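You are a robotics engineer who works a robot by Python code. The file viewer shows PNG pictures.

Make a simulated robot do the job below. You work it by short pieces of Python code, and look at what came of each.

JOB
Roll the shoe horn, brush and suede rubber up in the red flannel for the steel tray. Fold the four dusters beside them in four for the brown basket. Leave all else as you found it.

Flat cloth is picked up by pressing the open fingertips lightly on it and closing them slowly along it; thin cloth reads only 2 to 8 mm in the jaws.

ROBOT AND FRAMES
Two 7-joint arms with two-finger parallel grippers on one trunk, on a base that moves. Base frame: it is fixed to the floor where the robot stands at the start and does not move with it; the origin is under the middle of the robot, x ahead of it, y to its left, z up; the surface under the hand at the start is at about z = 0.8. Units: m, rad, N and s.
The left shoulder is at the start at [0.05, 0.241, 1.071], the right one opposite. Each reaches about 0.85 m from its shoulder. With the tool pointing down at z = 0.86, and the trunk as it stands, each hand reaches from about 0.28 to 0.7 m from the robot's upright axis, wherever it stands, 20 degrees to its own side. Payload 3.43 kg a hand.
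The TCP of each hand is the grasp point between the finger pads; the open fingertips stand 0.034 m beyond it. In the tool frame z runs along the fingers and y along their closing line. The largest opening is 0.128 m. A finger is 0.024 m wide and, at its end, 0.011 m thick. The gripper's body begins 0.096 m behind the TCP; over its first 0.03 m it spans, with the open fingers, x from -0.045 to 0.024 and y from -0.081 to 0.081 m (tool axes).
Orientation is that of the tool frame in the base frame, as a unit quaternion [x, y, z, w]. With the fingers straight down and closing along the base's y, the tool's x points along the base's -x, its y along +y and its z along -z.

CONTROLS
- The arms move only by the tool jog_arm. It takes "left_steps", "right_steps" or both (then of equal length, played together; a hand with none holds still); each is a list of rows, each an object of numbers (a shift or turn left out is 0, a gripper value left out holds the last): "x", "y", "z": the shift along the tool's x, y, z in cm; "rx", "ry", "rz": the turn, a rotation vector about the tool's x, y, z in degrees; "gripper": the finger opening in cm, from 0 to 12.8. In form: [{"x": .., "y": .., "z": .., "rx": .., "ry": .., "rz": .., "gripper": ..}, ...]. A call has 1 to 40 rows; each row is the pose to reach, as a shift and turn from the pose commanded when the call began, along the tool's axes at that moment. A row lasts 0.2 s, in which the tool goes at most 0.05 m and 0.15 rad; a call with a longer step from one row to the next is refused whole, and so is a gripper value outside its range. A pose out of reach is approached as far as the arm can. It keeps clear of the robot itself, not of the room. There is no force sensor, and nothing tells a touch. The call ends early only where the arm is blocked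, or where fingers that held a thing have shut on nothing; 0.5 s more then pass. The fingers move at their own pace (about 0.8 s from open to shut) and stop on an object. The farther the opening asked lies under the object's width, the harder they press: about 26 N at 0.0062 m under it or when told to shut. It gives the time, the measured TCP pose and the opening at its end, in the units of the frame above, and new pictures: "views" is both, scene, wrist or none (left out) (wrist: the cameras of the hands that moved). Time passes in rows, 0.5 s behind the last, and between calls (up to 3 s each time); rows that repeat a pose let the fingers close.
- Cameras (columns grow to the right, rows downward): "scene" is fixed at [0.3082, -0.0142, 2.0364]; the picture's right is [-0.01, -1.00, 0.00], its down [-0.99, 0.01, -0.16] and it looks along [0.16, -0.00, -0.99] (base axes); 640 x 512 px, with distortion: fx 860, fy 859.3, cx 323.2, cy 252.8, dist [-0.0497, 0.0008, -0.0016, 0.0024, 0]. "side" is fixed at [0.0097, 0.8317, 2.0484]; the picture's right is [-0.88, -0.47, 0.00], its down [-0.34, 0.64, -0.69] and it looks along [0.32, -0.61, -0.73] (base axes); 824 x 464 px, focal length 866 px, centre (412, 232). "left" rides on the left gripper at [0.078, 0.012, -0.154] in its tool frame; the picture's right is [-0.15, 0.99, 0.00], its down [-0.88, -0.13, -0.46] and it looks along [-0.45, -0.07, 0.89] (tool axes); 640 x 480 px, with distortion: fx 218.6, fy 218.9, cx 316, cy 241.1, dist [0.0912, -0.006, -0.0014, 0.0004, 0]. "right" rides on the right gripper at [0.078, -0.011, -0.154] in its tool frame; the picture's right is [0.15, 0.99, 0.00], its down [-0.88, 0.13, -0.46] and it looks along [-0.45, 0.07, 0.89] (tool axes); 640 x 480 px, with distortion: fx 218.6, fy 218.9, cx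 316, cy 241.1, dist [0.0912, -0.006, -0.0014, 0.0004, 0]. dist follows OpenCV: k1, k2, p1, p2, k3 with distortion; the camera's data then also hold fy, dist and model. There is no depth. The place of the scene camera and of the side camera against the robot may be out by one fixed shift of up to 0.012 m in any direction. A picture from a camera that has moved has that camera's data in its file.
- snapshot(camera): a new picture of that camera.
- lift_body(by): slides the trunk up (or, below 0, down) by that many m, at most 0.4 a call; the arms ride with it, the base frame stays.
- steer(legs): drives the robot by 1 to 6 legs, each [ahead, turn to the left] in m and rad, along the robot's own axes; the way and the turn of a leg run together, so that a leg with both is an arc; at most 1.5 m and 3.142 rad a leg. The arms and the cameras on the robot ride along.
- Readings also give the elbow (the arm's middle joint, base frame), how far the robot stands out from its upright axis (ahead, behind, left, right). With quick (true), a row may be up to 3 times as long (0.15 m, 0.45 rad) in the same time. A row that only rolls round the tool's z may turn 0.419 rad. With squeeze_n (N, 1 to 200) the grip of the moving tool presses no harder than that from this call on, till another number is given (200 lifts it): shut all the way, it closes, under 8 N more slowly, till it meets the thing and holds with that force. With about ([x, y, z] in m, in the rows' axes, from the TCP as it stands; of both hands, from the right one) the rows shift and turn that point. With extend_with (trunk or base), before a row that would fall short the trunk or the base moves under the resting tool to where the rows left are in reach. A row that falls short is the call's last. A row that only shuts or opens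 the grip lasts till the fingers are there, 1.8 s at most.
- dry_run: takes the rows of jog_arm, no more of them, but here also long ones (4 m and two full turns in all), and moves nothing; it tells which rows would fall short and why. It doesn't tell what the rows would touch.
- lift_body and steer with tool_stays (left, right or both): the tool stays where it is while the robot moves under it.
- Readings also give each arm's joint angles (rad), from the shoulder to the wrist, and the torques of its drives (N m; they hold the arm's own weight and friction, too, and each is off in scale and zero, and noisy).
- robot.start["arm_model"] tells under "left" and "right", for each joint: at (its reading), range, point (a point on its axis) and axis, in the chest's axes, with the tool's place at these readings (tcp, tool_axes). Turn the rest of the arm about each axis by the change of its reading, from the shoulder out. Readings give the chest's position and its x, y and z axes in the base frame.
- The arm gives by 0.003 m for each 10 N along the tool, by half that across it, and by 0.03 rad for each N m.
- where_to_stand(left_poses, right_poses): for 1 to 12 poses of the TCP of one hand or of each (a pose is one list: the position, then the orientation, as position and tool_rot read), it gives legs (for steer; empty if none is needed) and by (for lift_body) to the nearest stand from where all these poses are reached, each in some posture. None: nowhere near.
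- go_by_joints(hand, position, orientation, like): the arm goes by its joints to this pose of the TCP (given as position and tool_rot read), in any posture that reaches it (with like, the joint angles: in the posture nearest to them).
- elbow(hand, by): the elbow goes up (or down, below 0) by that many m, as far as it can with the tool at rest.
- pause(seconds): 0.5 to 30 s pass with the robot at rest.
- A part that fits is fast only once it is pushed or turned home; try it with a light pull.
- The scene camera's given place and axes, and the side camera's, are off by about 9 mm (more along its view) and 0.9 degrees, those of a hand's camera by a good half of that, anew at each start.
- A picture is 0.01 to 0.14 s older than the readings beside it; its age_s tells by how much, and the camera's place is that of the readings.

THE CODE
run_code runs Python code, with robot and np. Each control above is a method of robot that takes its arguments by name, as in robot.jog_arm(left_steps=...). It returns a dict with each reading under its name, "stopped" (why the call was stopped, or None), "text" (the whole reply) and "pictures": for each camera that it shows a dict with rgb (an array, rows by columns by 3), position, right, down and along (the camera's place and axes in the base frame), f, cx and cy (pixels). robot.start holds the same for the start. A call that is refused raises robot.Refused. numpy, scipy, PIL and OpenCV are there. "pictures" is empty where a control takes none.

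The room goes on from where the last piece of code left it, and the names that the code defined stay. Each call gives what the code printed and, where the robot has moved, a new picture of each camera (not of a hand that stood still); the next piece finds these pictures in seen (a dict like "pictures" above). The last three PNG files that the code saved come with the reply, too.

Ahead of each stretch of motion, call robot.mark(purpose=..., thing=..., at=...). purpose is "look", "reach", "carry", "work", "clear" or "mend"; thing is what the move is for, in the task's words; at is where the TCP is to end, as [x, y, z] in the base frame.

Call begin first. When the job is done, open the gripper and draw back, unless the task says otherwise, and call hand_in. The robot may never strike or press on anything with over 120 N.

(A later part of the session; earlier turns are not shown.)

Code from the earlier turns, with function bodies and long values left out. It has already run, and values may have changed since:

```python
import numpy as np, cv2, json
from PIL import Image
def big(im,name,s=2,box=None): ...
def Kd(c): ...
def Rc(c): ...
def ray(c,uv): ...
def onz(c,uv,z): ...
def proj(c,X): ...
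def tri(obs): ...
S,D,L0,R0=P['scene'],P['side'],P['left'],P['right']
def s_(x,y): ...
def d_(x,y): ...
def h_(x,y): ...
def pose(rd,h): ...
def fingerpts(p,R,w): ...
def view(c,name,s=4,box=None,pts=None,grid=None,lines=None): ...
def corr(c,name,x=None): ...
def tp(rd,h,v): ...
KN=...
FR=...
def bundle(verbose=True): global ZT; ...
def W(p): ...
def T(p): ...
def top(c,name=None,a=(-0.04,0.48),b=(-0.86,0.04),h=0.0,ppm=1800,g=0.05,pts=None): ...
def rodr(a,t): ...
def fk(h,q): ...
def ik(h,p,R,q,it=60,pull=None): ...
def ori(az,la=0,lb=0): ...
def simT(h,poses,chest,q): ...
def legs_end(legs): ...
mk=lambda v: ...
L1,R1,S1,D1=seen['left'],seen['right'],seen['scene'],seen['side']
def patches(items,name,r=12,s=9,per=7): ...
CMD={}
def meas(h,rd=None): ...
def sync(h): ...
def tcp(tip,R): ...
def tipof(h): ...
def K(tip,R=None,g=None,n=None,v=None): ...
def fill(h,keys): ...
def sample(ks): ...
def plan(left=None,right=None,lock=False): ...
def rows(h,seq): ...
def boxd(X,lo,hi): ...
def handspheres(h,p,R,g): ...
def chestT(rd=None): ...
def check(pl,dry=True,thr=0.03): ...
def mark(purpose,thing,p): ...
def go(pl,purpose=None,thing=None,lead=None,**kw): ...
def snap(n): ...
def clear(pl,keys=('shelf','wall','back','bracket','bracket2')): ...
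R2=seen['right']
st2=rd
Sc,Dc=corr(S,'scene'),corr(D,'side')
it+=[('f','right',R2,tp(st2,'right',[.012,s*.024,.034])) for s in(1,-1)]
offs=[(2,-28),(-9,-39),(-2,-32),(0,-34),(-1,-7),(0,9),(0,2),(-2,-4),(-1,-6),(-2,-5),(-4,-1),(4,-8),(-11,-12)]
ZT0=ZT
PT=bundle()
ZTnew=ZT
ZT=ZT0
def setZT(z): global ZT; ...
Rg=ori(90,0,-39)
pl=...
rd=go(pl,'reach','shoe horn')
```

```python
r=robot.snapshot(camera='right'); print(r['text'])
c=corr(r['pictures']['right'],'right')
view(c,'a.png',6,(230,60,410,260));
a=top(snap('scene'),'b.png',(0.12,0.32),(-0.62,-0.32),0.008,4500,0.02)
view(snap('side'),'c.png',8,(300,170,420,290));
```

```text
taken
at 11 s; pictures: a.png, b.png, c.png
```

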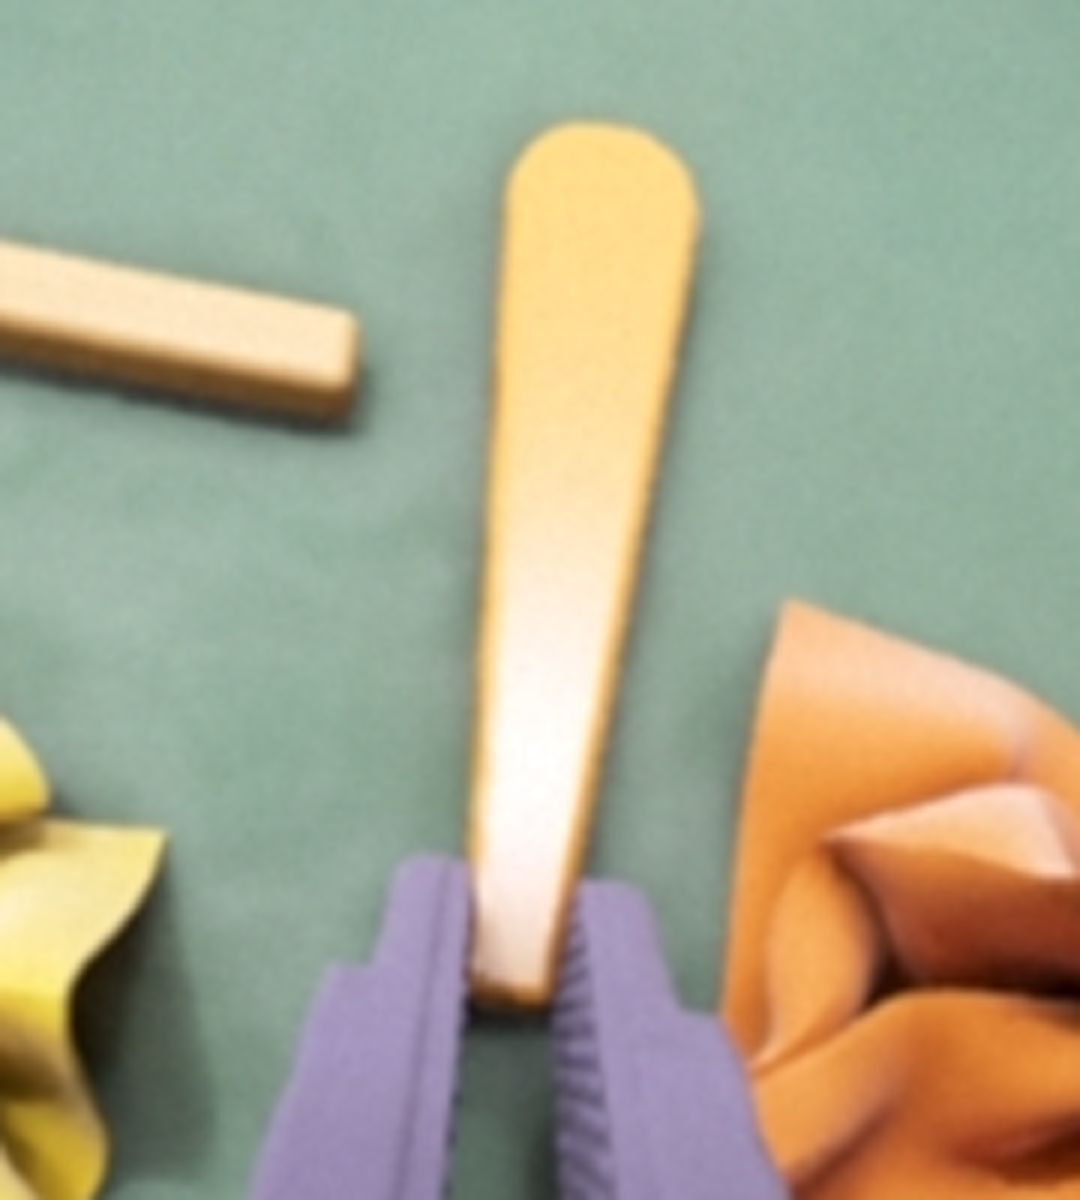

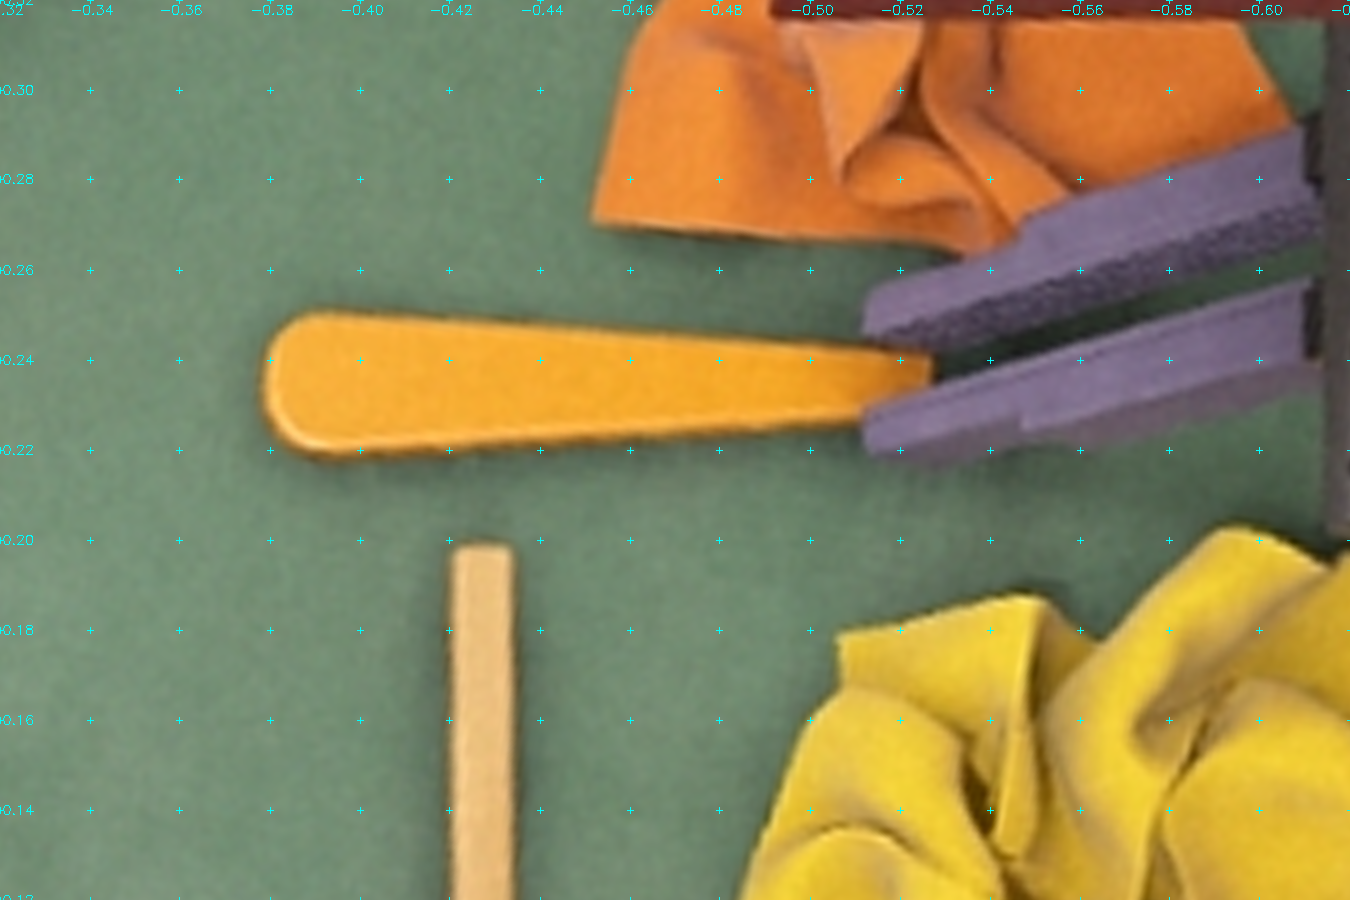

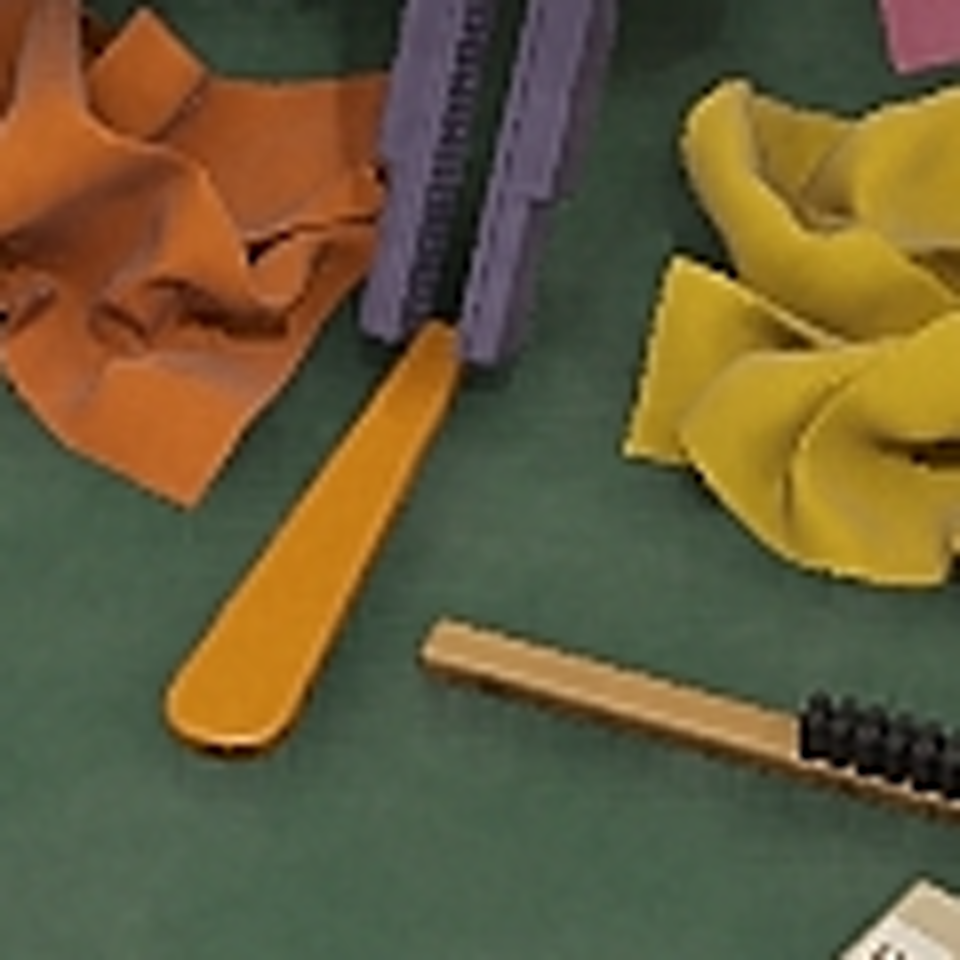

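```python
pl=plan(right=[K((0.232,-0.505,0.030),ori(90,-3,-39),0.0,n=3)])
check(pl,dry=False)
rd=go(pl,'carry','shoe horn')
c=snap('right');s=snap('scene');d=snap('side')
view(c,'a.png',4,(230,60,410,260));view(d,'c.png',8,(290,160,410,280),grid=10);
```

```text
right 3 rows; ikerr 0.000 lim 0.53 (6, 0) q [ 1.55  1.05 -1.64  1.11 -0.86  1.43 -1.63] near: {'shelf': (0.024, 2, 'hand32')}
hands apart 0.461 at row 2
right t=12.0 tip [ 0.2326 -0.5051  0.0304] off mm [ 0.6 -0.1  0.3] rot 0.3 grip 0.014 elbow [-0.08 -0.67  0.26] q [ 1.54  1.04 -1.63  1.1  -0.86  1.44 -1.62] tq [12.47, -1.55, 5.34, -1.42, 0.7, 0.17, 0.11]
at 12 s; pictures: scene, right, side, a.png, c.png
```

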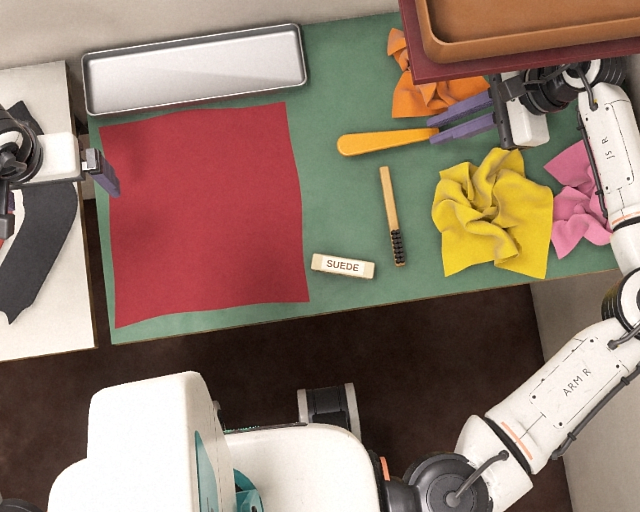

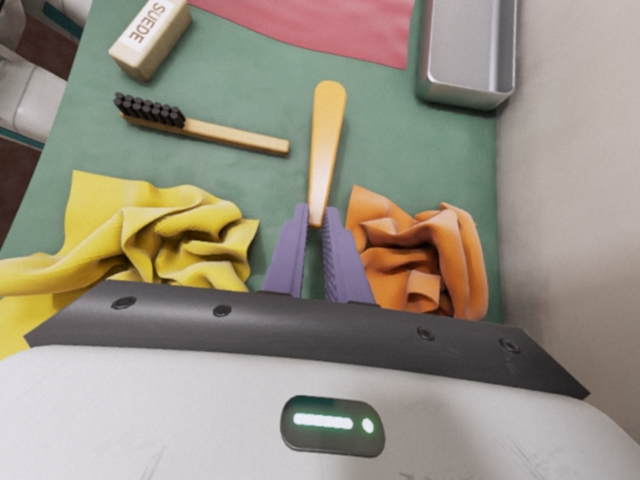

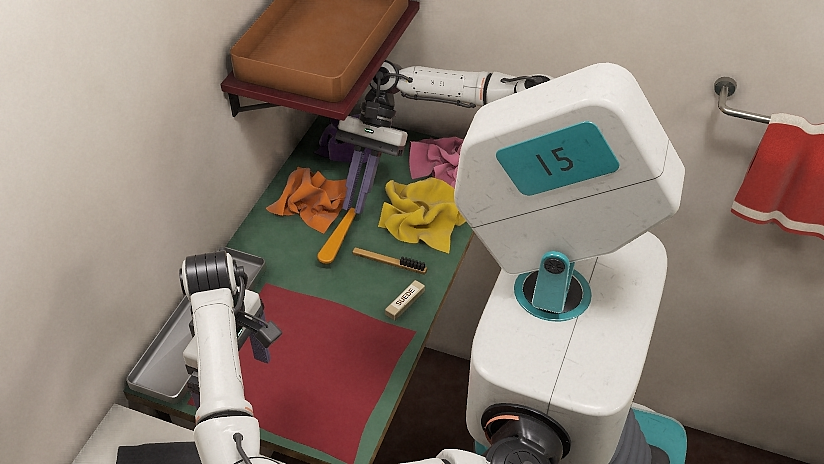

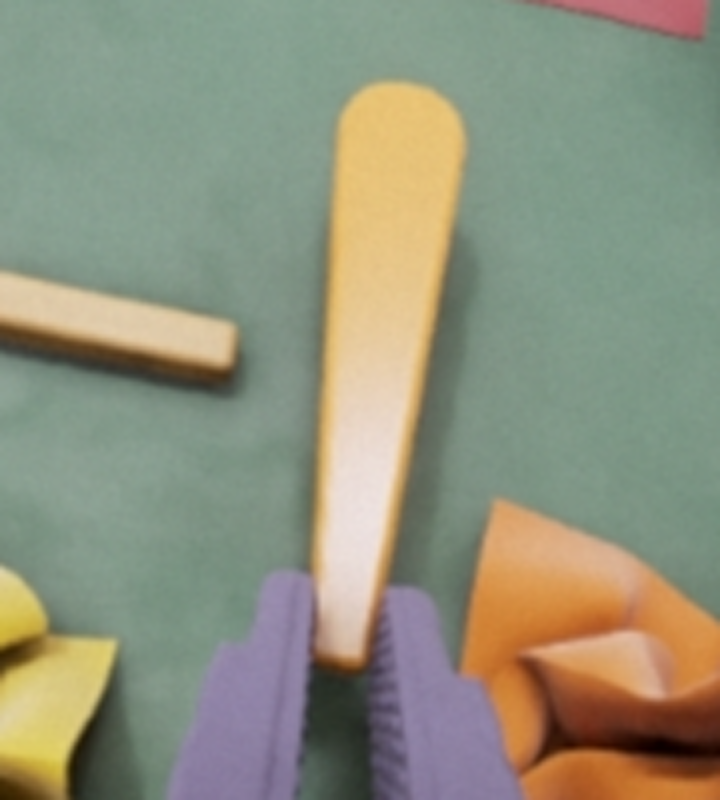

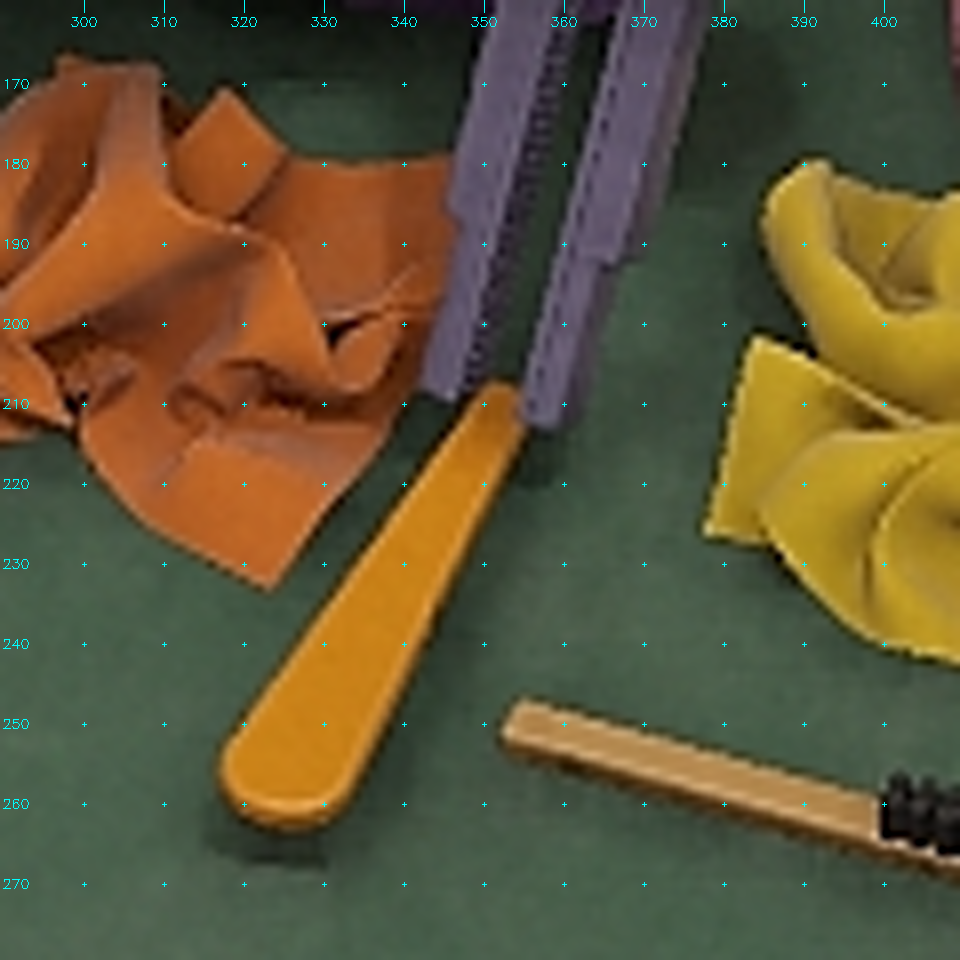

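```python
A=0.168
pl=plan(right=[K((0.20,-0.38,0.04),ori(90,-4,-39)),K((A+0.002,-0.24,0.032),ori(90,0,-39)),K((A,-0.221,0.0125),n=3)],
        left=[K((0.045,-0.01,0.085),ori(-90,0,22),0.045)])
check(pl,dry=False); print(clear(pl))
rd=go(pl,'carry','shoe horn','right')
view(snap('right'),'a.png',4,(230,60,410,260));
```

```text
left 13 rows; ikerr 0.000 lim 0.22 (4, 12) q [ 1.94  1.18 -1.73  2.29 -1.18  1.27 -0.47] near: {}
right 13 rows; ikerr 0.000 lim 0.64 (6, 0) q [ 1.58  0.81 -1.73  1.78 -1.11  0.89 -0.83] near: {'shelf': (0.016, 2, 'hand32'), 'bkF': (0.029, 1, 'hand32')}
hands apart 0.244 at row 8
0.015977969516061404
left t=15.0 tip [ 0.0453 -0.0099  0.0851] off mm [0.2 0.  0.1] rot 0.4 grip 0.0451 elbow [-0.1   0.35  0.32] q [ 1.94  1.18 -1.73  2.29 -1.18  1.27 -0.46] tq [7.24, -2.86, 5.67, -2.46, 0.31, -0.37, -0.12]
right t=15.0 tip [ 0.1682 -0.2211  0.0125] off mm [ 0.2 -0.2 -0. ] rot 0.4 grip 0.014 elbow [-0.02 -0.62  0.27] q [ 1.59  0.81 -1.75  1.77 -1.09  0.89 -0.84] tq [12.33, -1.3, 6.1, -0.86, 0.28, -0.49, 0.13]
at 15 s; pictures: scene, right, left, side, a.png
```

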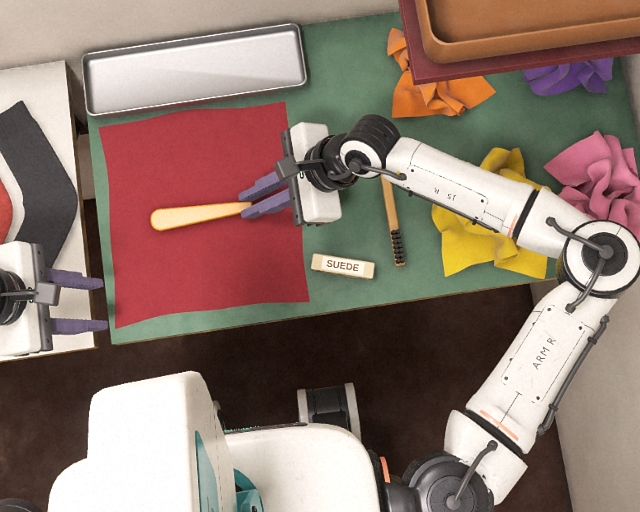

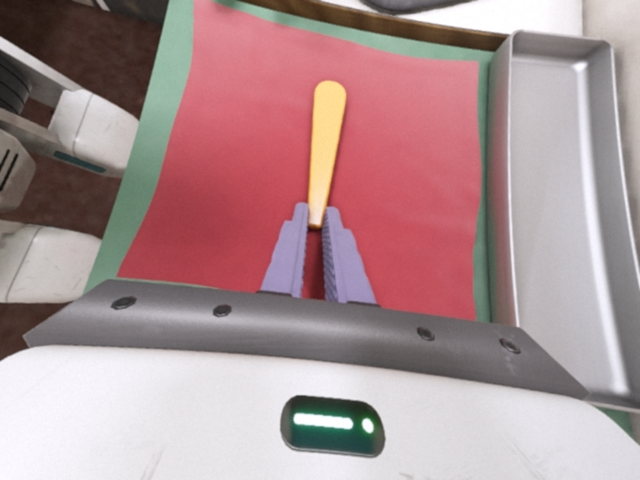

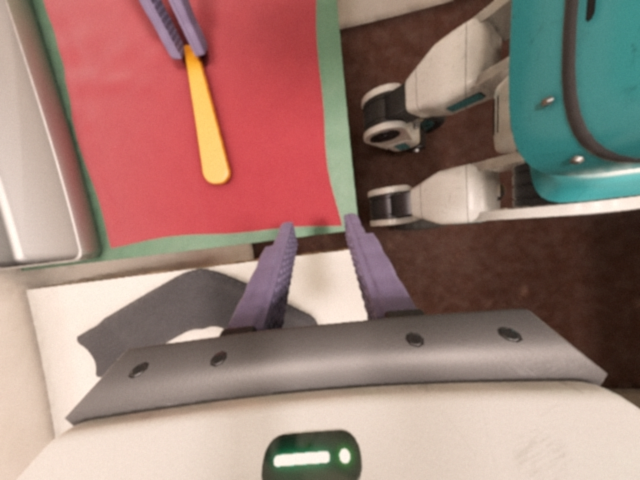

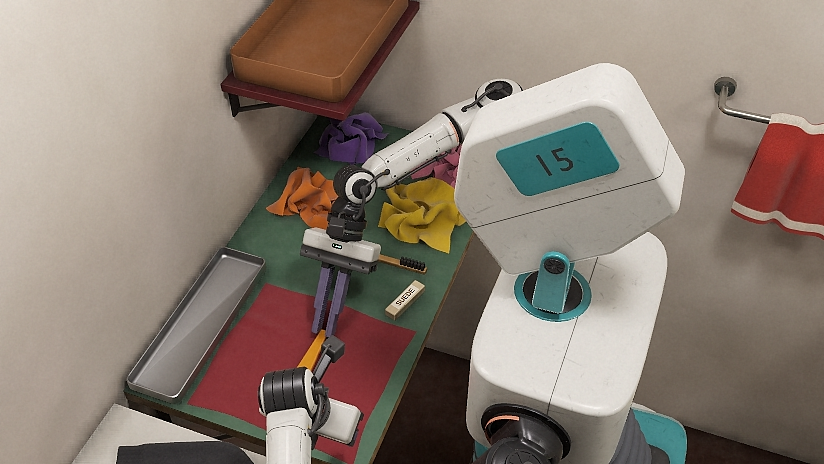

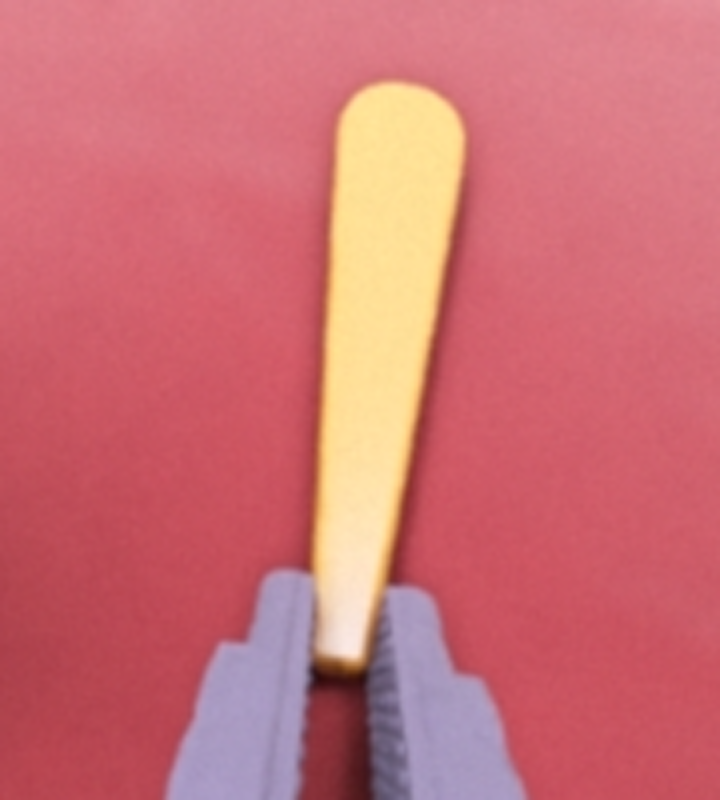

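```python
p=tipof('right')
rd=go(plan(right=[K(p,None,0.032,n=1),K(p+[0,-0.015,0.03],ori(88,0,-35),0.04,n=2)]),'clear','shoe horn',squeeze_n=10)
Rr=ori(72.4,0,0); pr=np.array([0.0622,-0.3455,0.004])
pl=plan(right=[K((0.08,-0.33,0.06),ori(75,0,-6),0.05),K(pr+[0,0,0.025],Rr,0.05,n=2),K(pr,n=2),K(pr,n=1),K(pr,None,0.0,n=1)])
check(pl,dry=False)
rd=go(pl,'reach','suede rubber')
top(snap('scene'),'a.png',(0.0,0.34),(-0.45,0.0),0.008,3000,0.02);
```

```text
right t=16.4 tip [ 0.1678 -0.2364  0.042 ] off mm [-0.1 -0.3 -0.5] rot 0.2 grip 0.04 elbow [-0.02 -0.62  0.29] q [ 1.69  0.81 -1.75  1.78 -1.09  0.99 -0.74] tq [12.4, -1.86, 6.34, -1.7, 0.33, -0.32, 0.14]
right 11 rows; ikerr 0.000 lim 0.31 (4, 8) q [ 1.96  0.8  -2.    2.2  -1.43  1.3   0.04] near: {'shelf': (0.028, 0, 'hand32')}
hands apart 0.213 at row 4
right t=20.5 tip [ 0.0617 -0.3458  0.0044] off mm [-0.5 -0.3  0.4] rot 0.2 grip 0.0232 elbow [-0.04 -0.62  0.35] q [ 1.97  0.8  -2.    2.2  -1.43  1.3   0.04] tq [10.01, -2.33, 4.48, -1.72, -0.19, 0.03, 0.12]
at 21 s; pictures: scene, right, side, a.png
```

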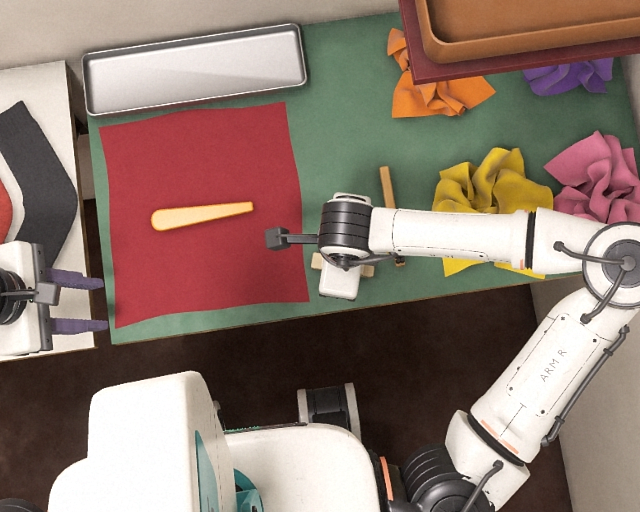

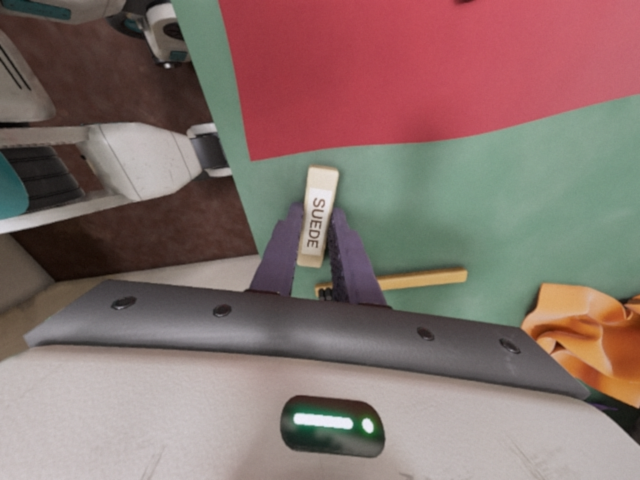

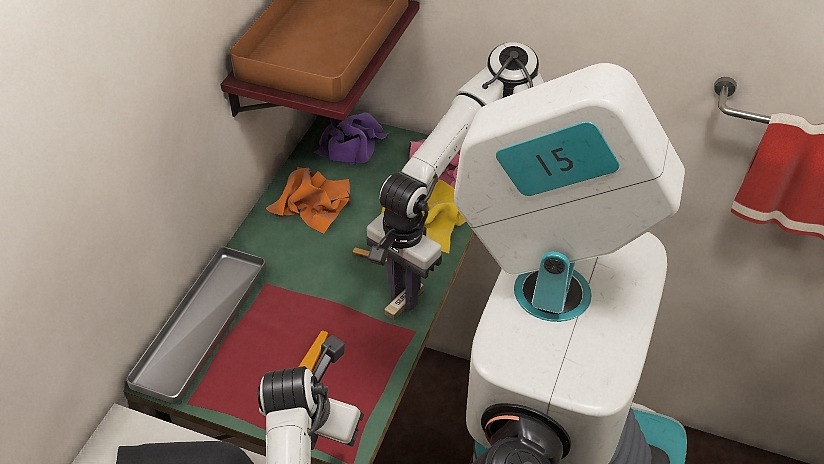

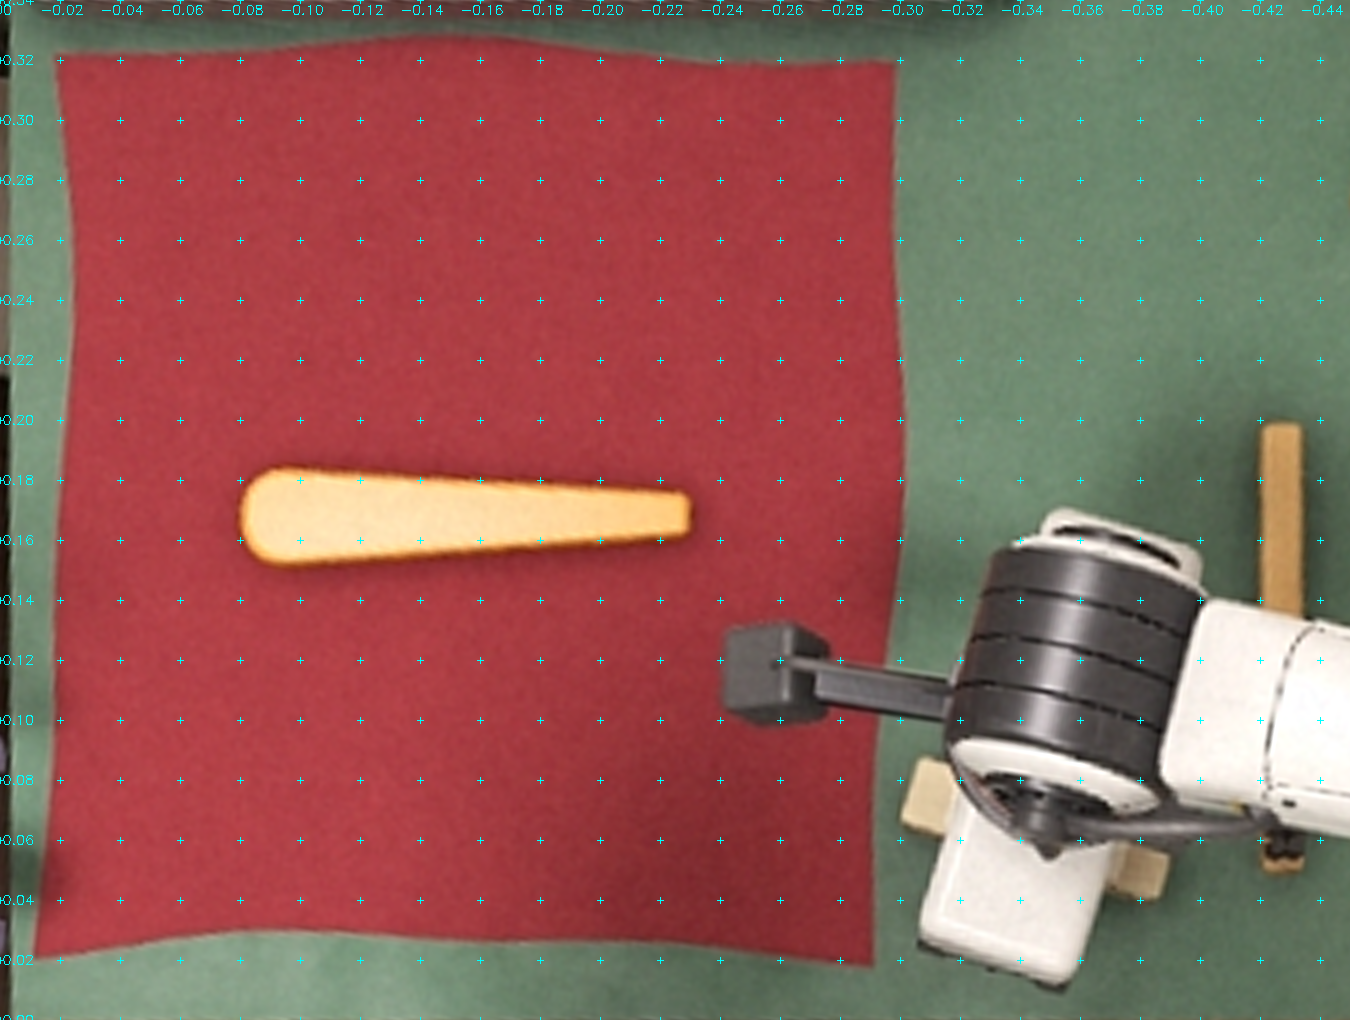

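```python
cs=[snap(n) for n in('scene','side','left')]
Image.fromarray(np.vstack([top(c,None,(0.14,0.20),(-0.25,-0.06),0.008,6000,0.01) for c in cs])).save('a.png')
```

```text
at 21 s; pictures: a.png
```

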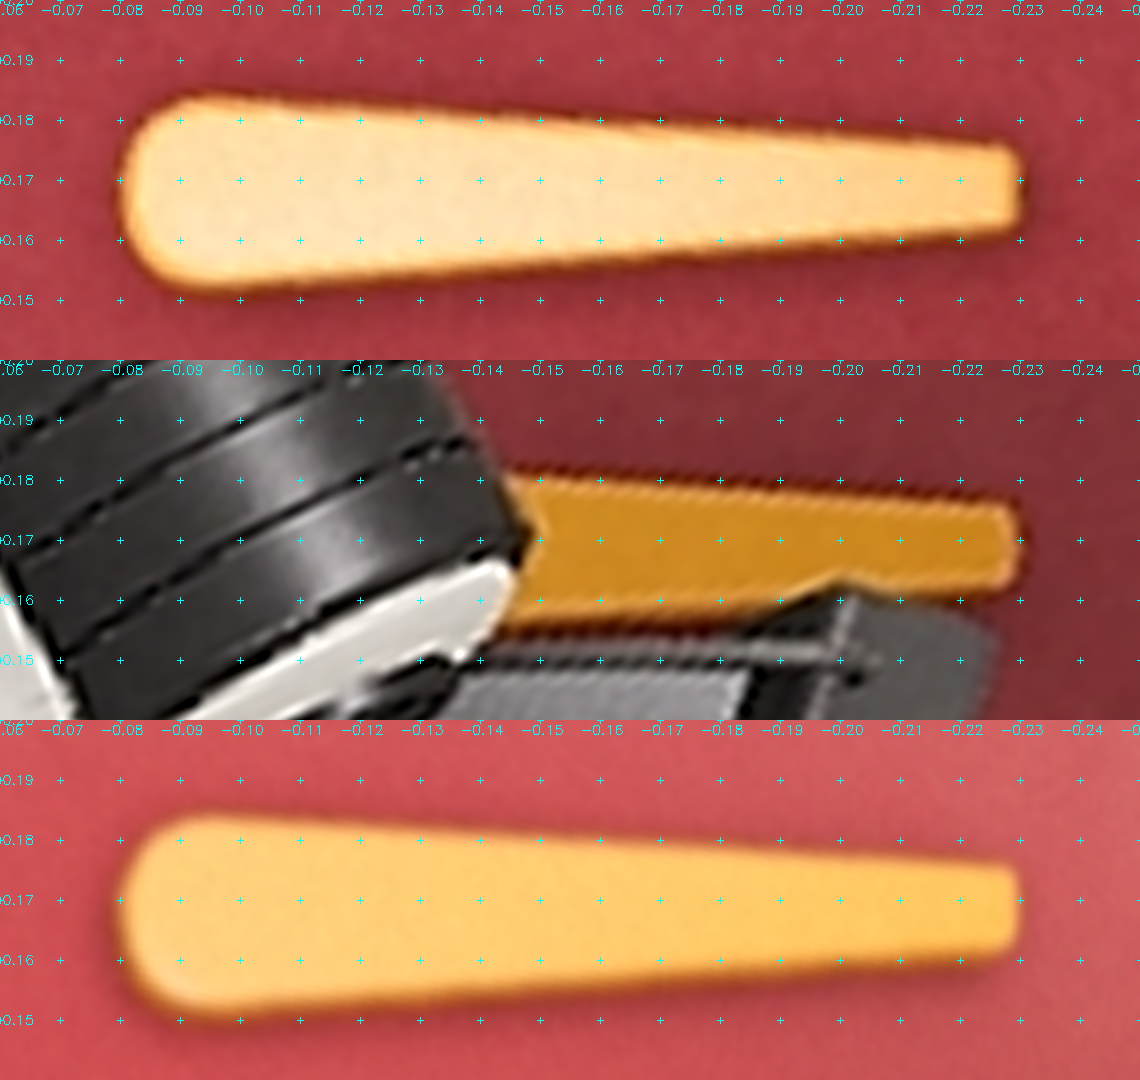

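```python
Rp=ori(90,0,0); pp=np.array([0.168,-0.125,0.0145])
pl=plan(right=[K(pr+[0.01,0.015,0.03],ori(75),n=2),K(pp+[-0.005,-0.015,0.028],Rp),K(pp,n=3)])
check(pl,dry=False)
rd=go(pl,'carry','suede rubber')
pb=np.array([0.113,-0.4272,0.0015]); Rb=ori(0,0,0)
pl=plan(right=[K(pp,n=1),K(pp,None,0.036,n=1),K(pp+[0,-0.005,0.035],None,n=2)])
rd=go(pl,'clear','suede rubber')
pl=plan(right=[K(pb+[0,0.02,0.05],Rb,0.034),K(pb+[0,0,0.02],n=2)])
check(pl,dry=False)
```

```text
right 11 rows; ikerr 0.000 lim 0.34 (4, 0) q [ 1.81  0.02 -1.85  1.36 -1.27  1.36 -0.32] near: {}
hands apart 0.057 at row 10
right t=23.6 tip [ 0.1678 -0.125   0.0142] off mm [-0.3  0.2 -0.3] rot 0.4 grip 0.023 elbow [ 0.06 -0.4   0.34] q [ 1.81  0.02 -1.84  1.36 -1.28  1.38 -0.32] tq [13.38, -0.43, 5.12, -2.88, -0.14, 0.07, 0.16]
right t=25.1 tip [ 0.1673 -0.13    0.0494] off mm [-0.8  0.1 -0.1] rot 0.3 grip 0.0361 elbow [ 0.05 -0.41  0.36] q [ 1.87  0.04 -1.81  1.37 -1.23  1.42 -0.33] tq [13.41, -0.45, 4.68, -3.16, -0.06, 0.0, 0.08]
right 14 rows; ikerr 0.000 lim 0.41 (3, 13) q [ 2.1   0.95 -2.15  2.02 -1.35  1.32  0.94] near: {}
hands apart 0.091 at row 0
at 25 s; pictures: scene, right, side
```

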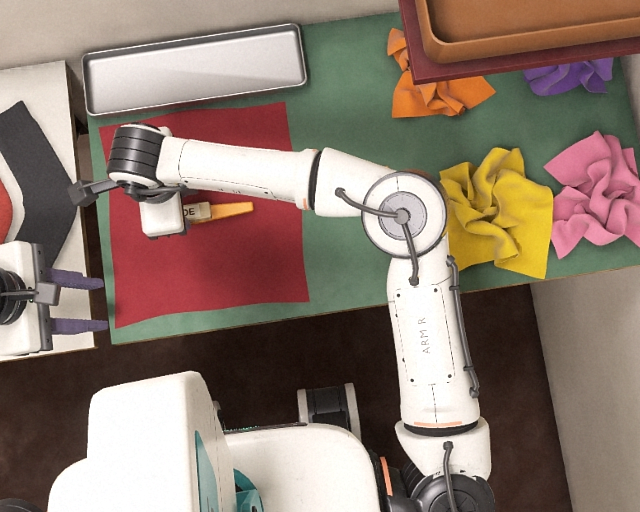

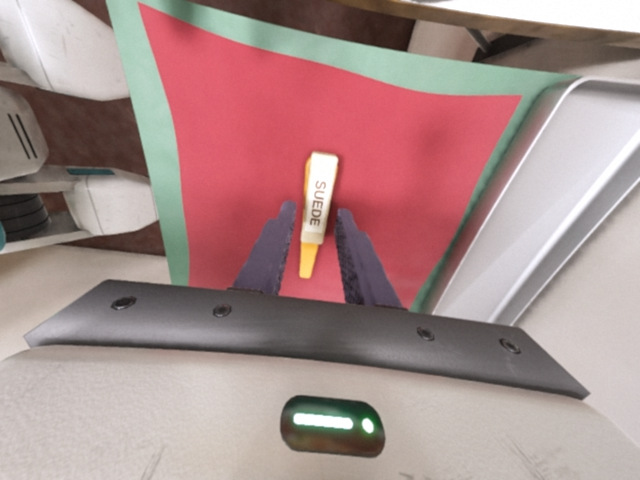

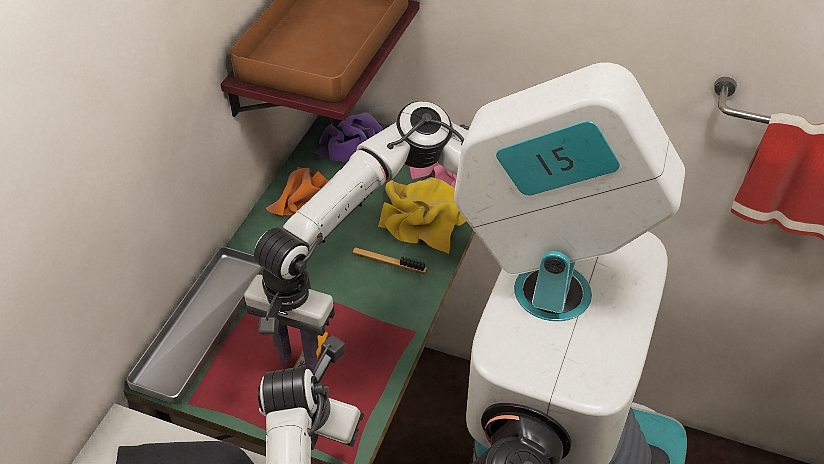

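```python
pl=plan(right=[K(pb+[0,0.025,0.048],Rb,0.034),K(pb+[0,0,0.018],n=2),K(pb,n=2),K(pb,n=1),K(pb,None,0.0,n=1)])
print(clear(pl))
rd=go(pl,'reach','brush')
cs=[snap(n) for n in('scene','left')]
Image.fromarray(np.vstack([top(c,None,(0.12,0.21),(-0.26,-0.06),0.027,6000,0.01) for c in cs])).save('a.png')
```

```text
0.03836909584698097
right t=30.0 tip [ 0.1124 -0.4269  0.0012] off mm [-0.4  0.3 -0.3] rot 0.4 grip 0.0138 elbow [-0.07 -0.65  0.35] q [ 2.06  0.94 -2.17  2.02 -1.39  1.29  0.94] tq [10.1, -3.89, 4.76, -1.93, -0.15, 0.14, 0.11]
at 30 s; pictures: scene, right, side, a.png
```

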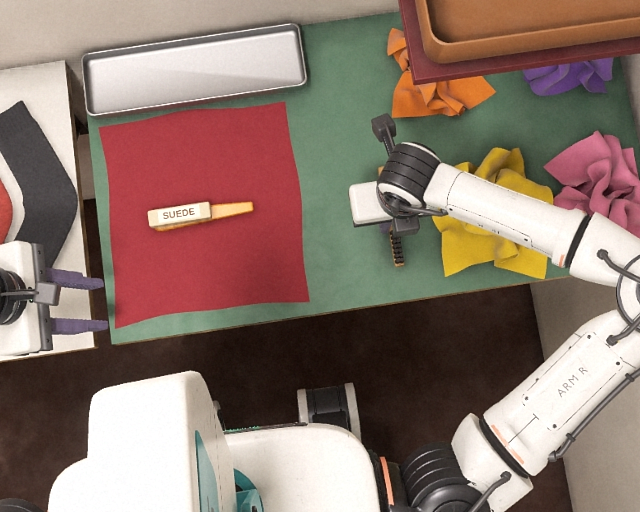

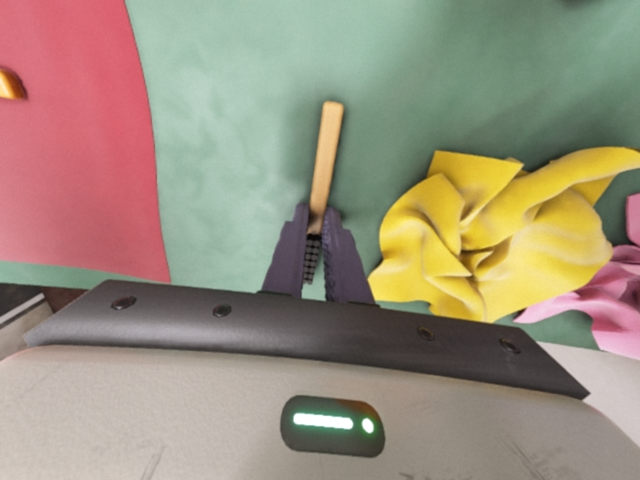

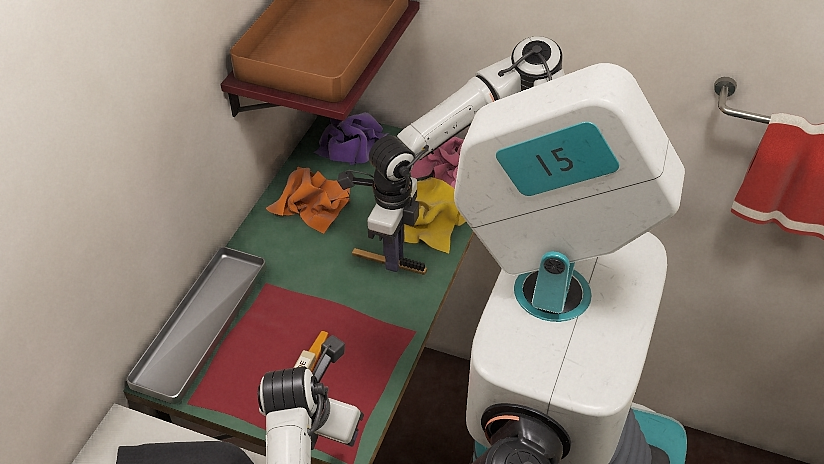

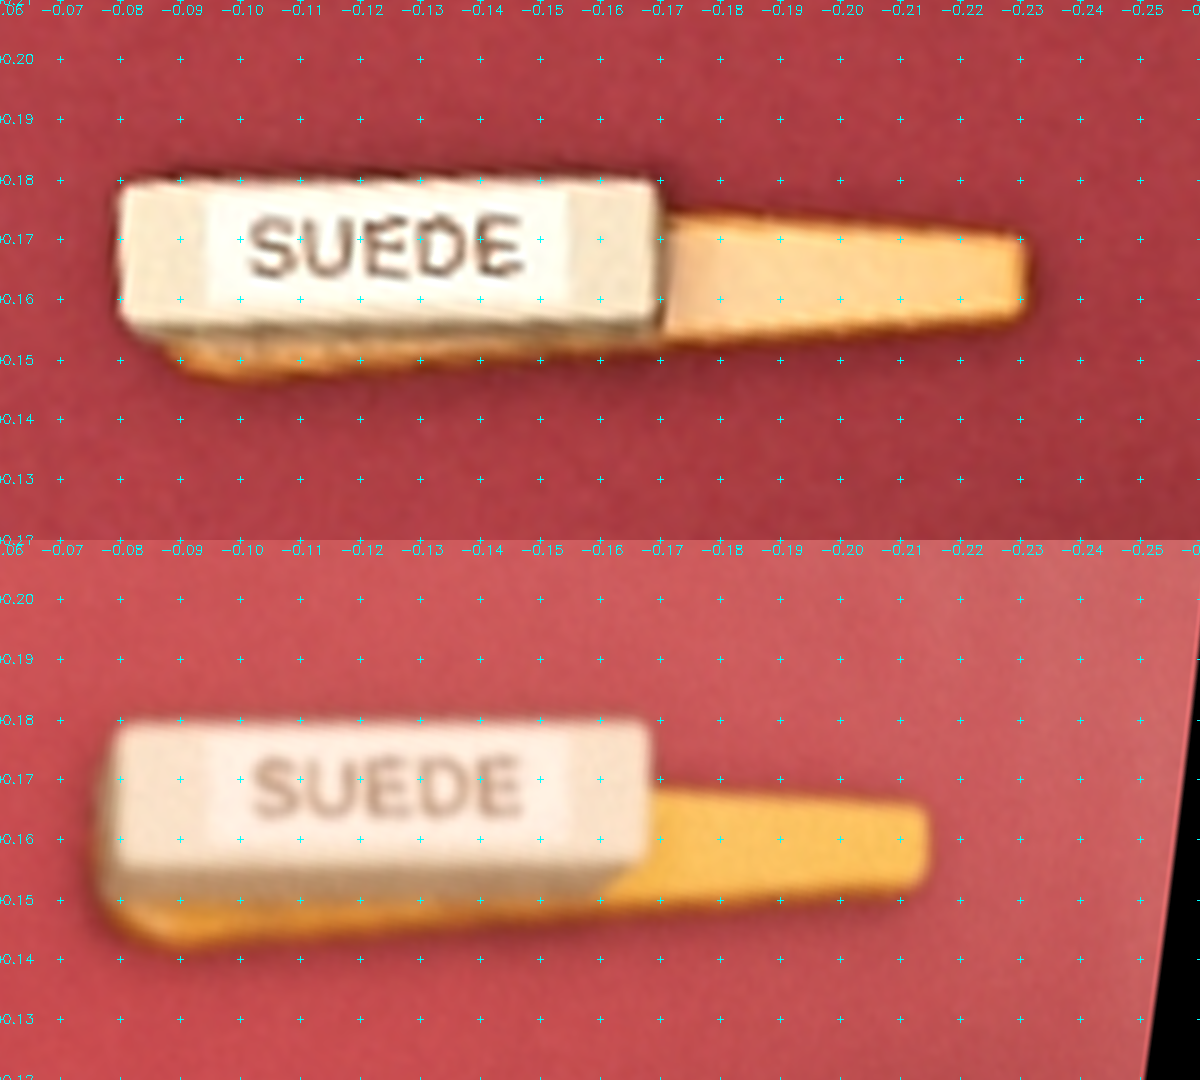

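```python
pp=np.array([0.1385,-0.188,0.004])
pl=plan(right=[K(pb+[0,0.01,0.035],ori(6),n=2),K(pp+[-0.012,-0.015,0.035],ori(90)),K(pp,n=3)])
check(pl,dry=False)
rd=go(pl,'carry','brush')
rd=go(plan(right=[K(pp+[-0.003,0,0],None,0.022,n=2),K(pp+[-0.003,0,0],n=1),K(pp+[-0.004,0,0.035],n=2)]),'clear','brush')
gl=np.array([0.049,-0.047,0.0]); gr=np.array([0.0455,-0.264,0.0]); RL=ori(-90,0,7); RR=ori(90,0,-7)
pl=plan(left=[K(gl+[0,0.015,0.05],ori(-90,0,14),0.032,n=4),K(gl+[0,0,0.02],RL,n=3)],right=[K(gr+[0.02,0.01,0.04],RR,0.032,n=4),K(gr+[0,0,0.02],n=3)])
check(pl)
```

```text
right 16 rows; ikerr 0.000 lim 0.43 (3, 0) q [ 1.85  0.24 -1.89  1.66 -1.32  1.3  -0.24] near: {}
hands apart 0.098 at row 13
right t=34.4 tip [ 0.139  -0.1885  0.004 ] off mm [ 0.4 -0.4  0. ] rot 0.3 grip 0.0136 elbow [ 0.05 -0.47  0.35] q [ 1.85  0.24 -1.89  1.66 -1.32  1.3  -0.24] tq [12.34, -0.16, 5.18, -2.81, -0.14, 0.08, 0.1]
right t=36.1 tip [ 0.1338 -0.1887  0.0393] off mm [-0.7 -0.6  0.3] rot 0.3 grip 0.0216 elbow [ 0.04 -0.47  0.37] q [ 1.91  0.25 -1.84  1.68 -1.26  1.36 -0.24] tq [12.38, -0.42, 5.06, -3.01, -0.14, 0.14, 0.08]
left 7 rows; ikerr 0.000 lim 0.22 (4, 0) q [ 1.88  0.78 -1.84  2.25 -1.41  1.27 -0.13] near: {}
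right 7 rows; ikerr 0.000 lim 0.31 (4, 6) q [ 1.93  0.66 -1.89  2.21 -1.38  1.21 -0.11] near: {}
hands apart 0.051 at row 6
every row is in reach
at 36 s; pictures: scene, right, side
```

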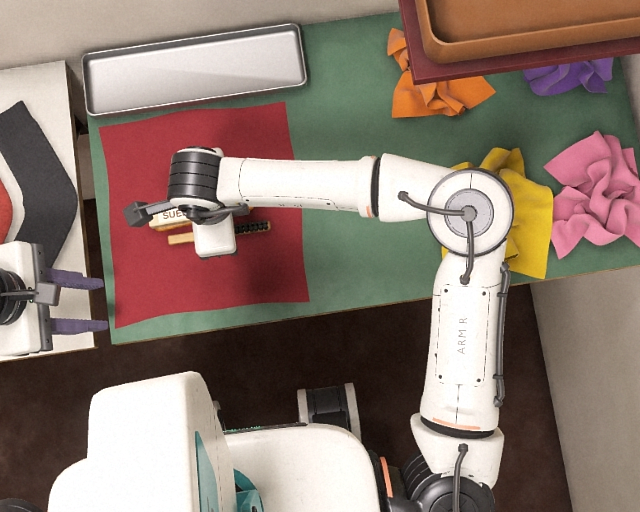

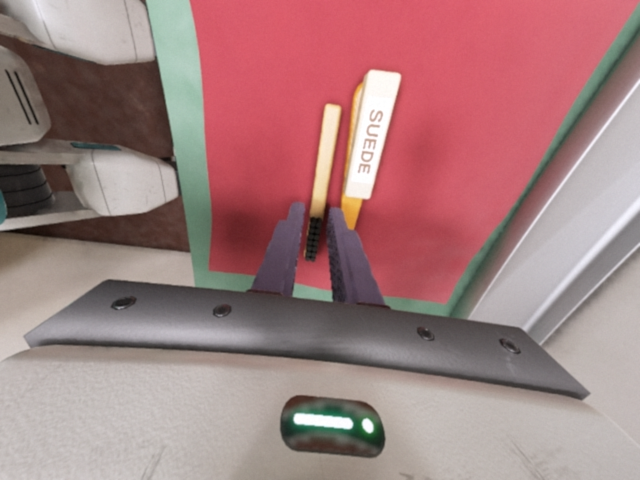

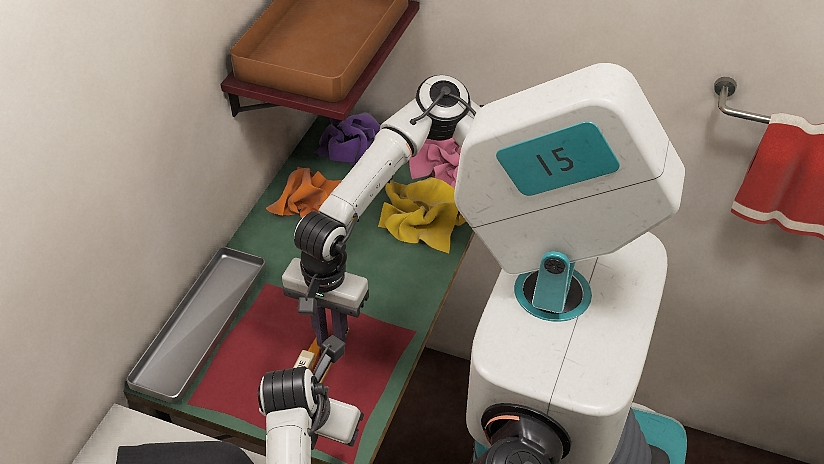

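```python
gl[2]=gr[2]=0.0005
pl=plan(left=[K(gl+[0,0.015,0.05],ori(-90,0,14),0.032,n=4),K(gl+[0,0,0.014],RL,n=3),K(gl,n=2)],right=[K(gr+[0.02,0.01,0.04],RR,0.032,n=4),K(gr+[0,0,0.014],n=3),K(gr,n=2)])
rd=go(pl,'reach','red flannel',squeeze_n=20)
def hands(name='a.png',s=4,box=(200,120,440,300)):
    Image.fromarray(np.hstack([view(snap(n),None,s,box) for n in('left','right')])).save(name)
hands()
```

```text
left t=38.8 tip [ 0.0496 -0.0478  0.0028] off mm [ 0.4 -0.7  2.3] rot 0.3 grip 0.032 elbow [-0.    0.28  0.33] q [ 1.83  0.78 -1.86  2.25 -1.47  1.25 -0.12] tq [8.68, -0.6, 4.27, -1.52, 0.02, 0.03, -0.08]
right t=38.8 tip [ 0.0453 -0.2637  0.0031] off mm [-0.2  0.2  2.6] rot 0.2 grip 0.0315 elbow [-0.   -0.58  0.35] q [ 1.9   0.65 -1.92  2.21 -1.43  1.18 -0.1 ] tq [8.77, -2.68, 3.04, -1.66, -0.12, -0.03, 0.13]
at 39 s; pictures: scene, right, left, side, a.png
```

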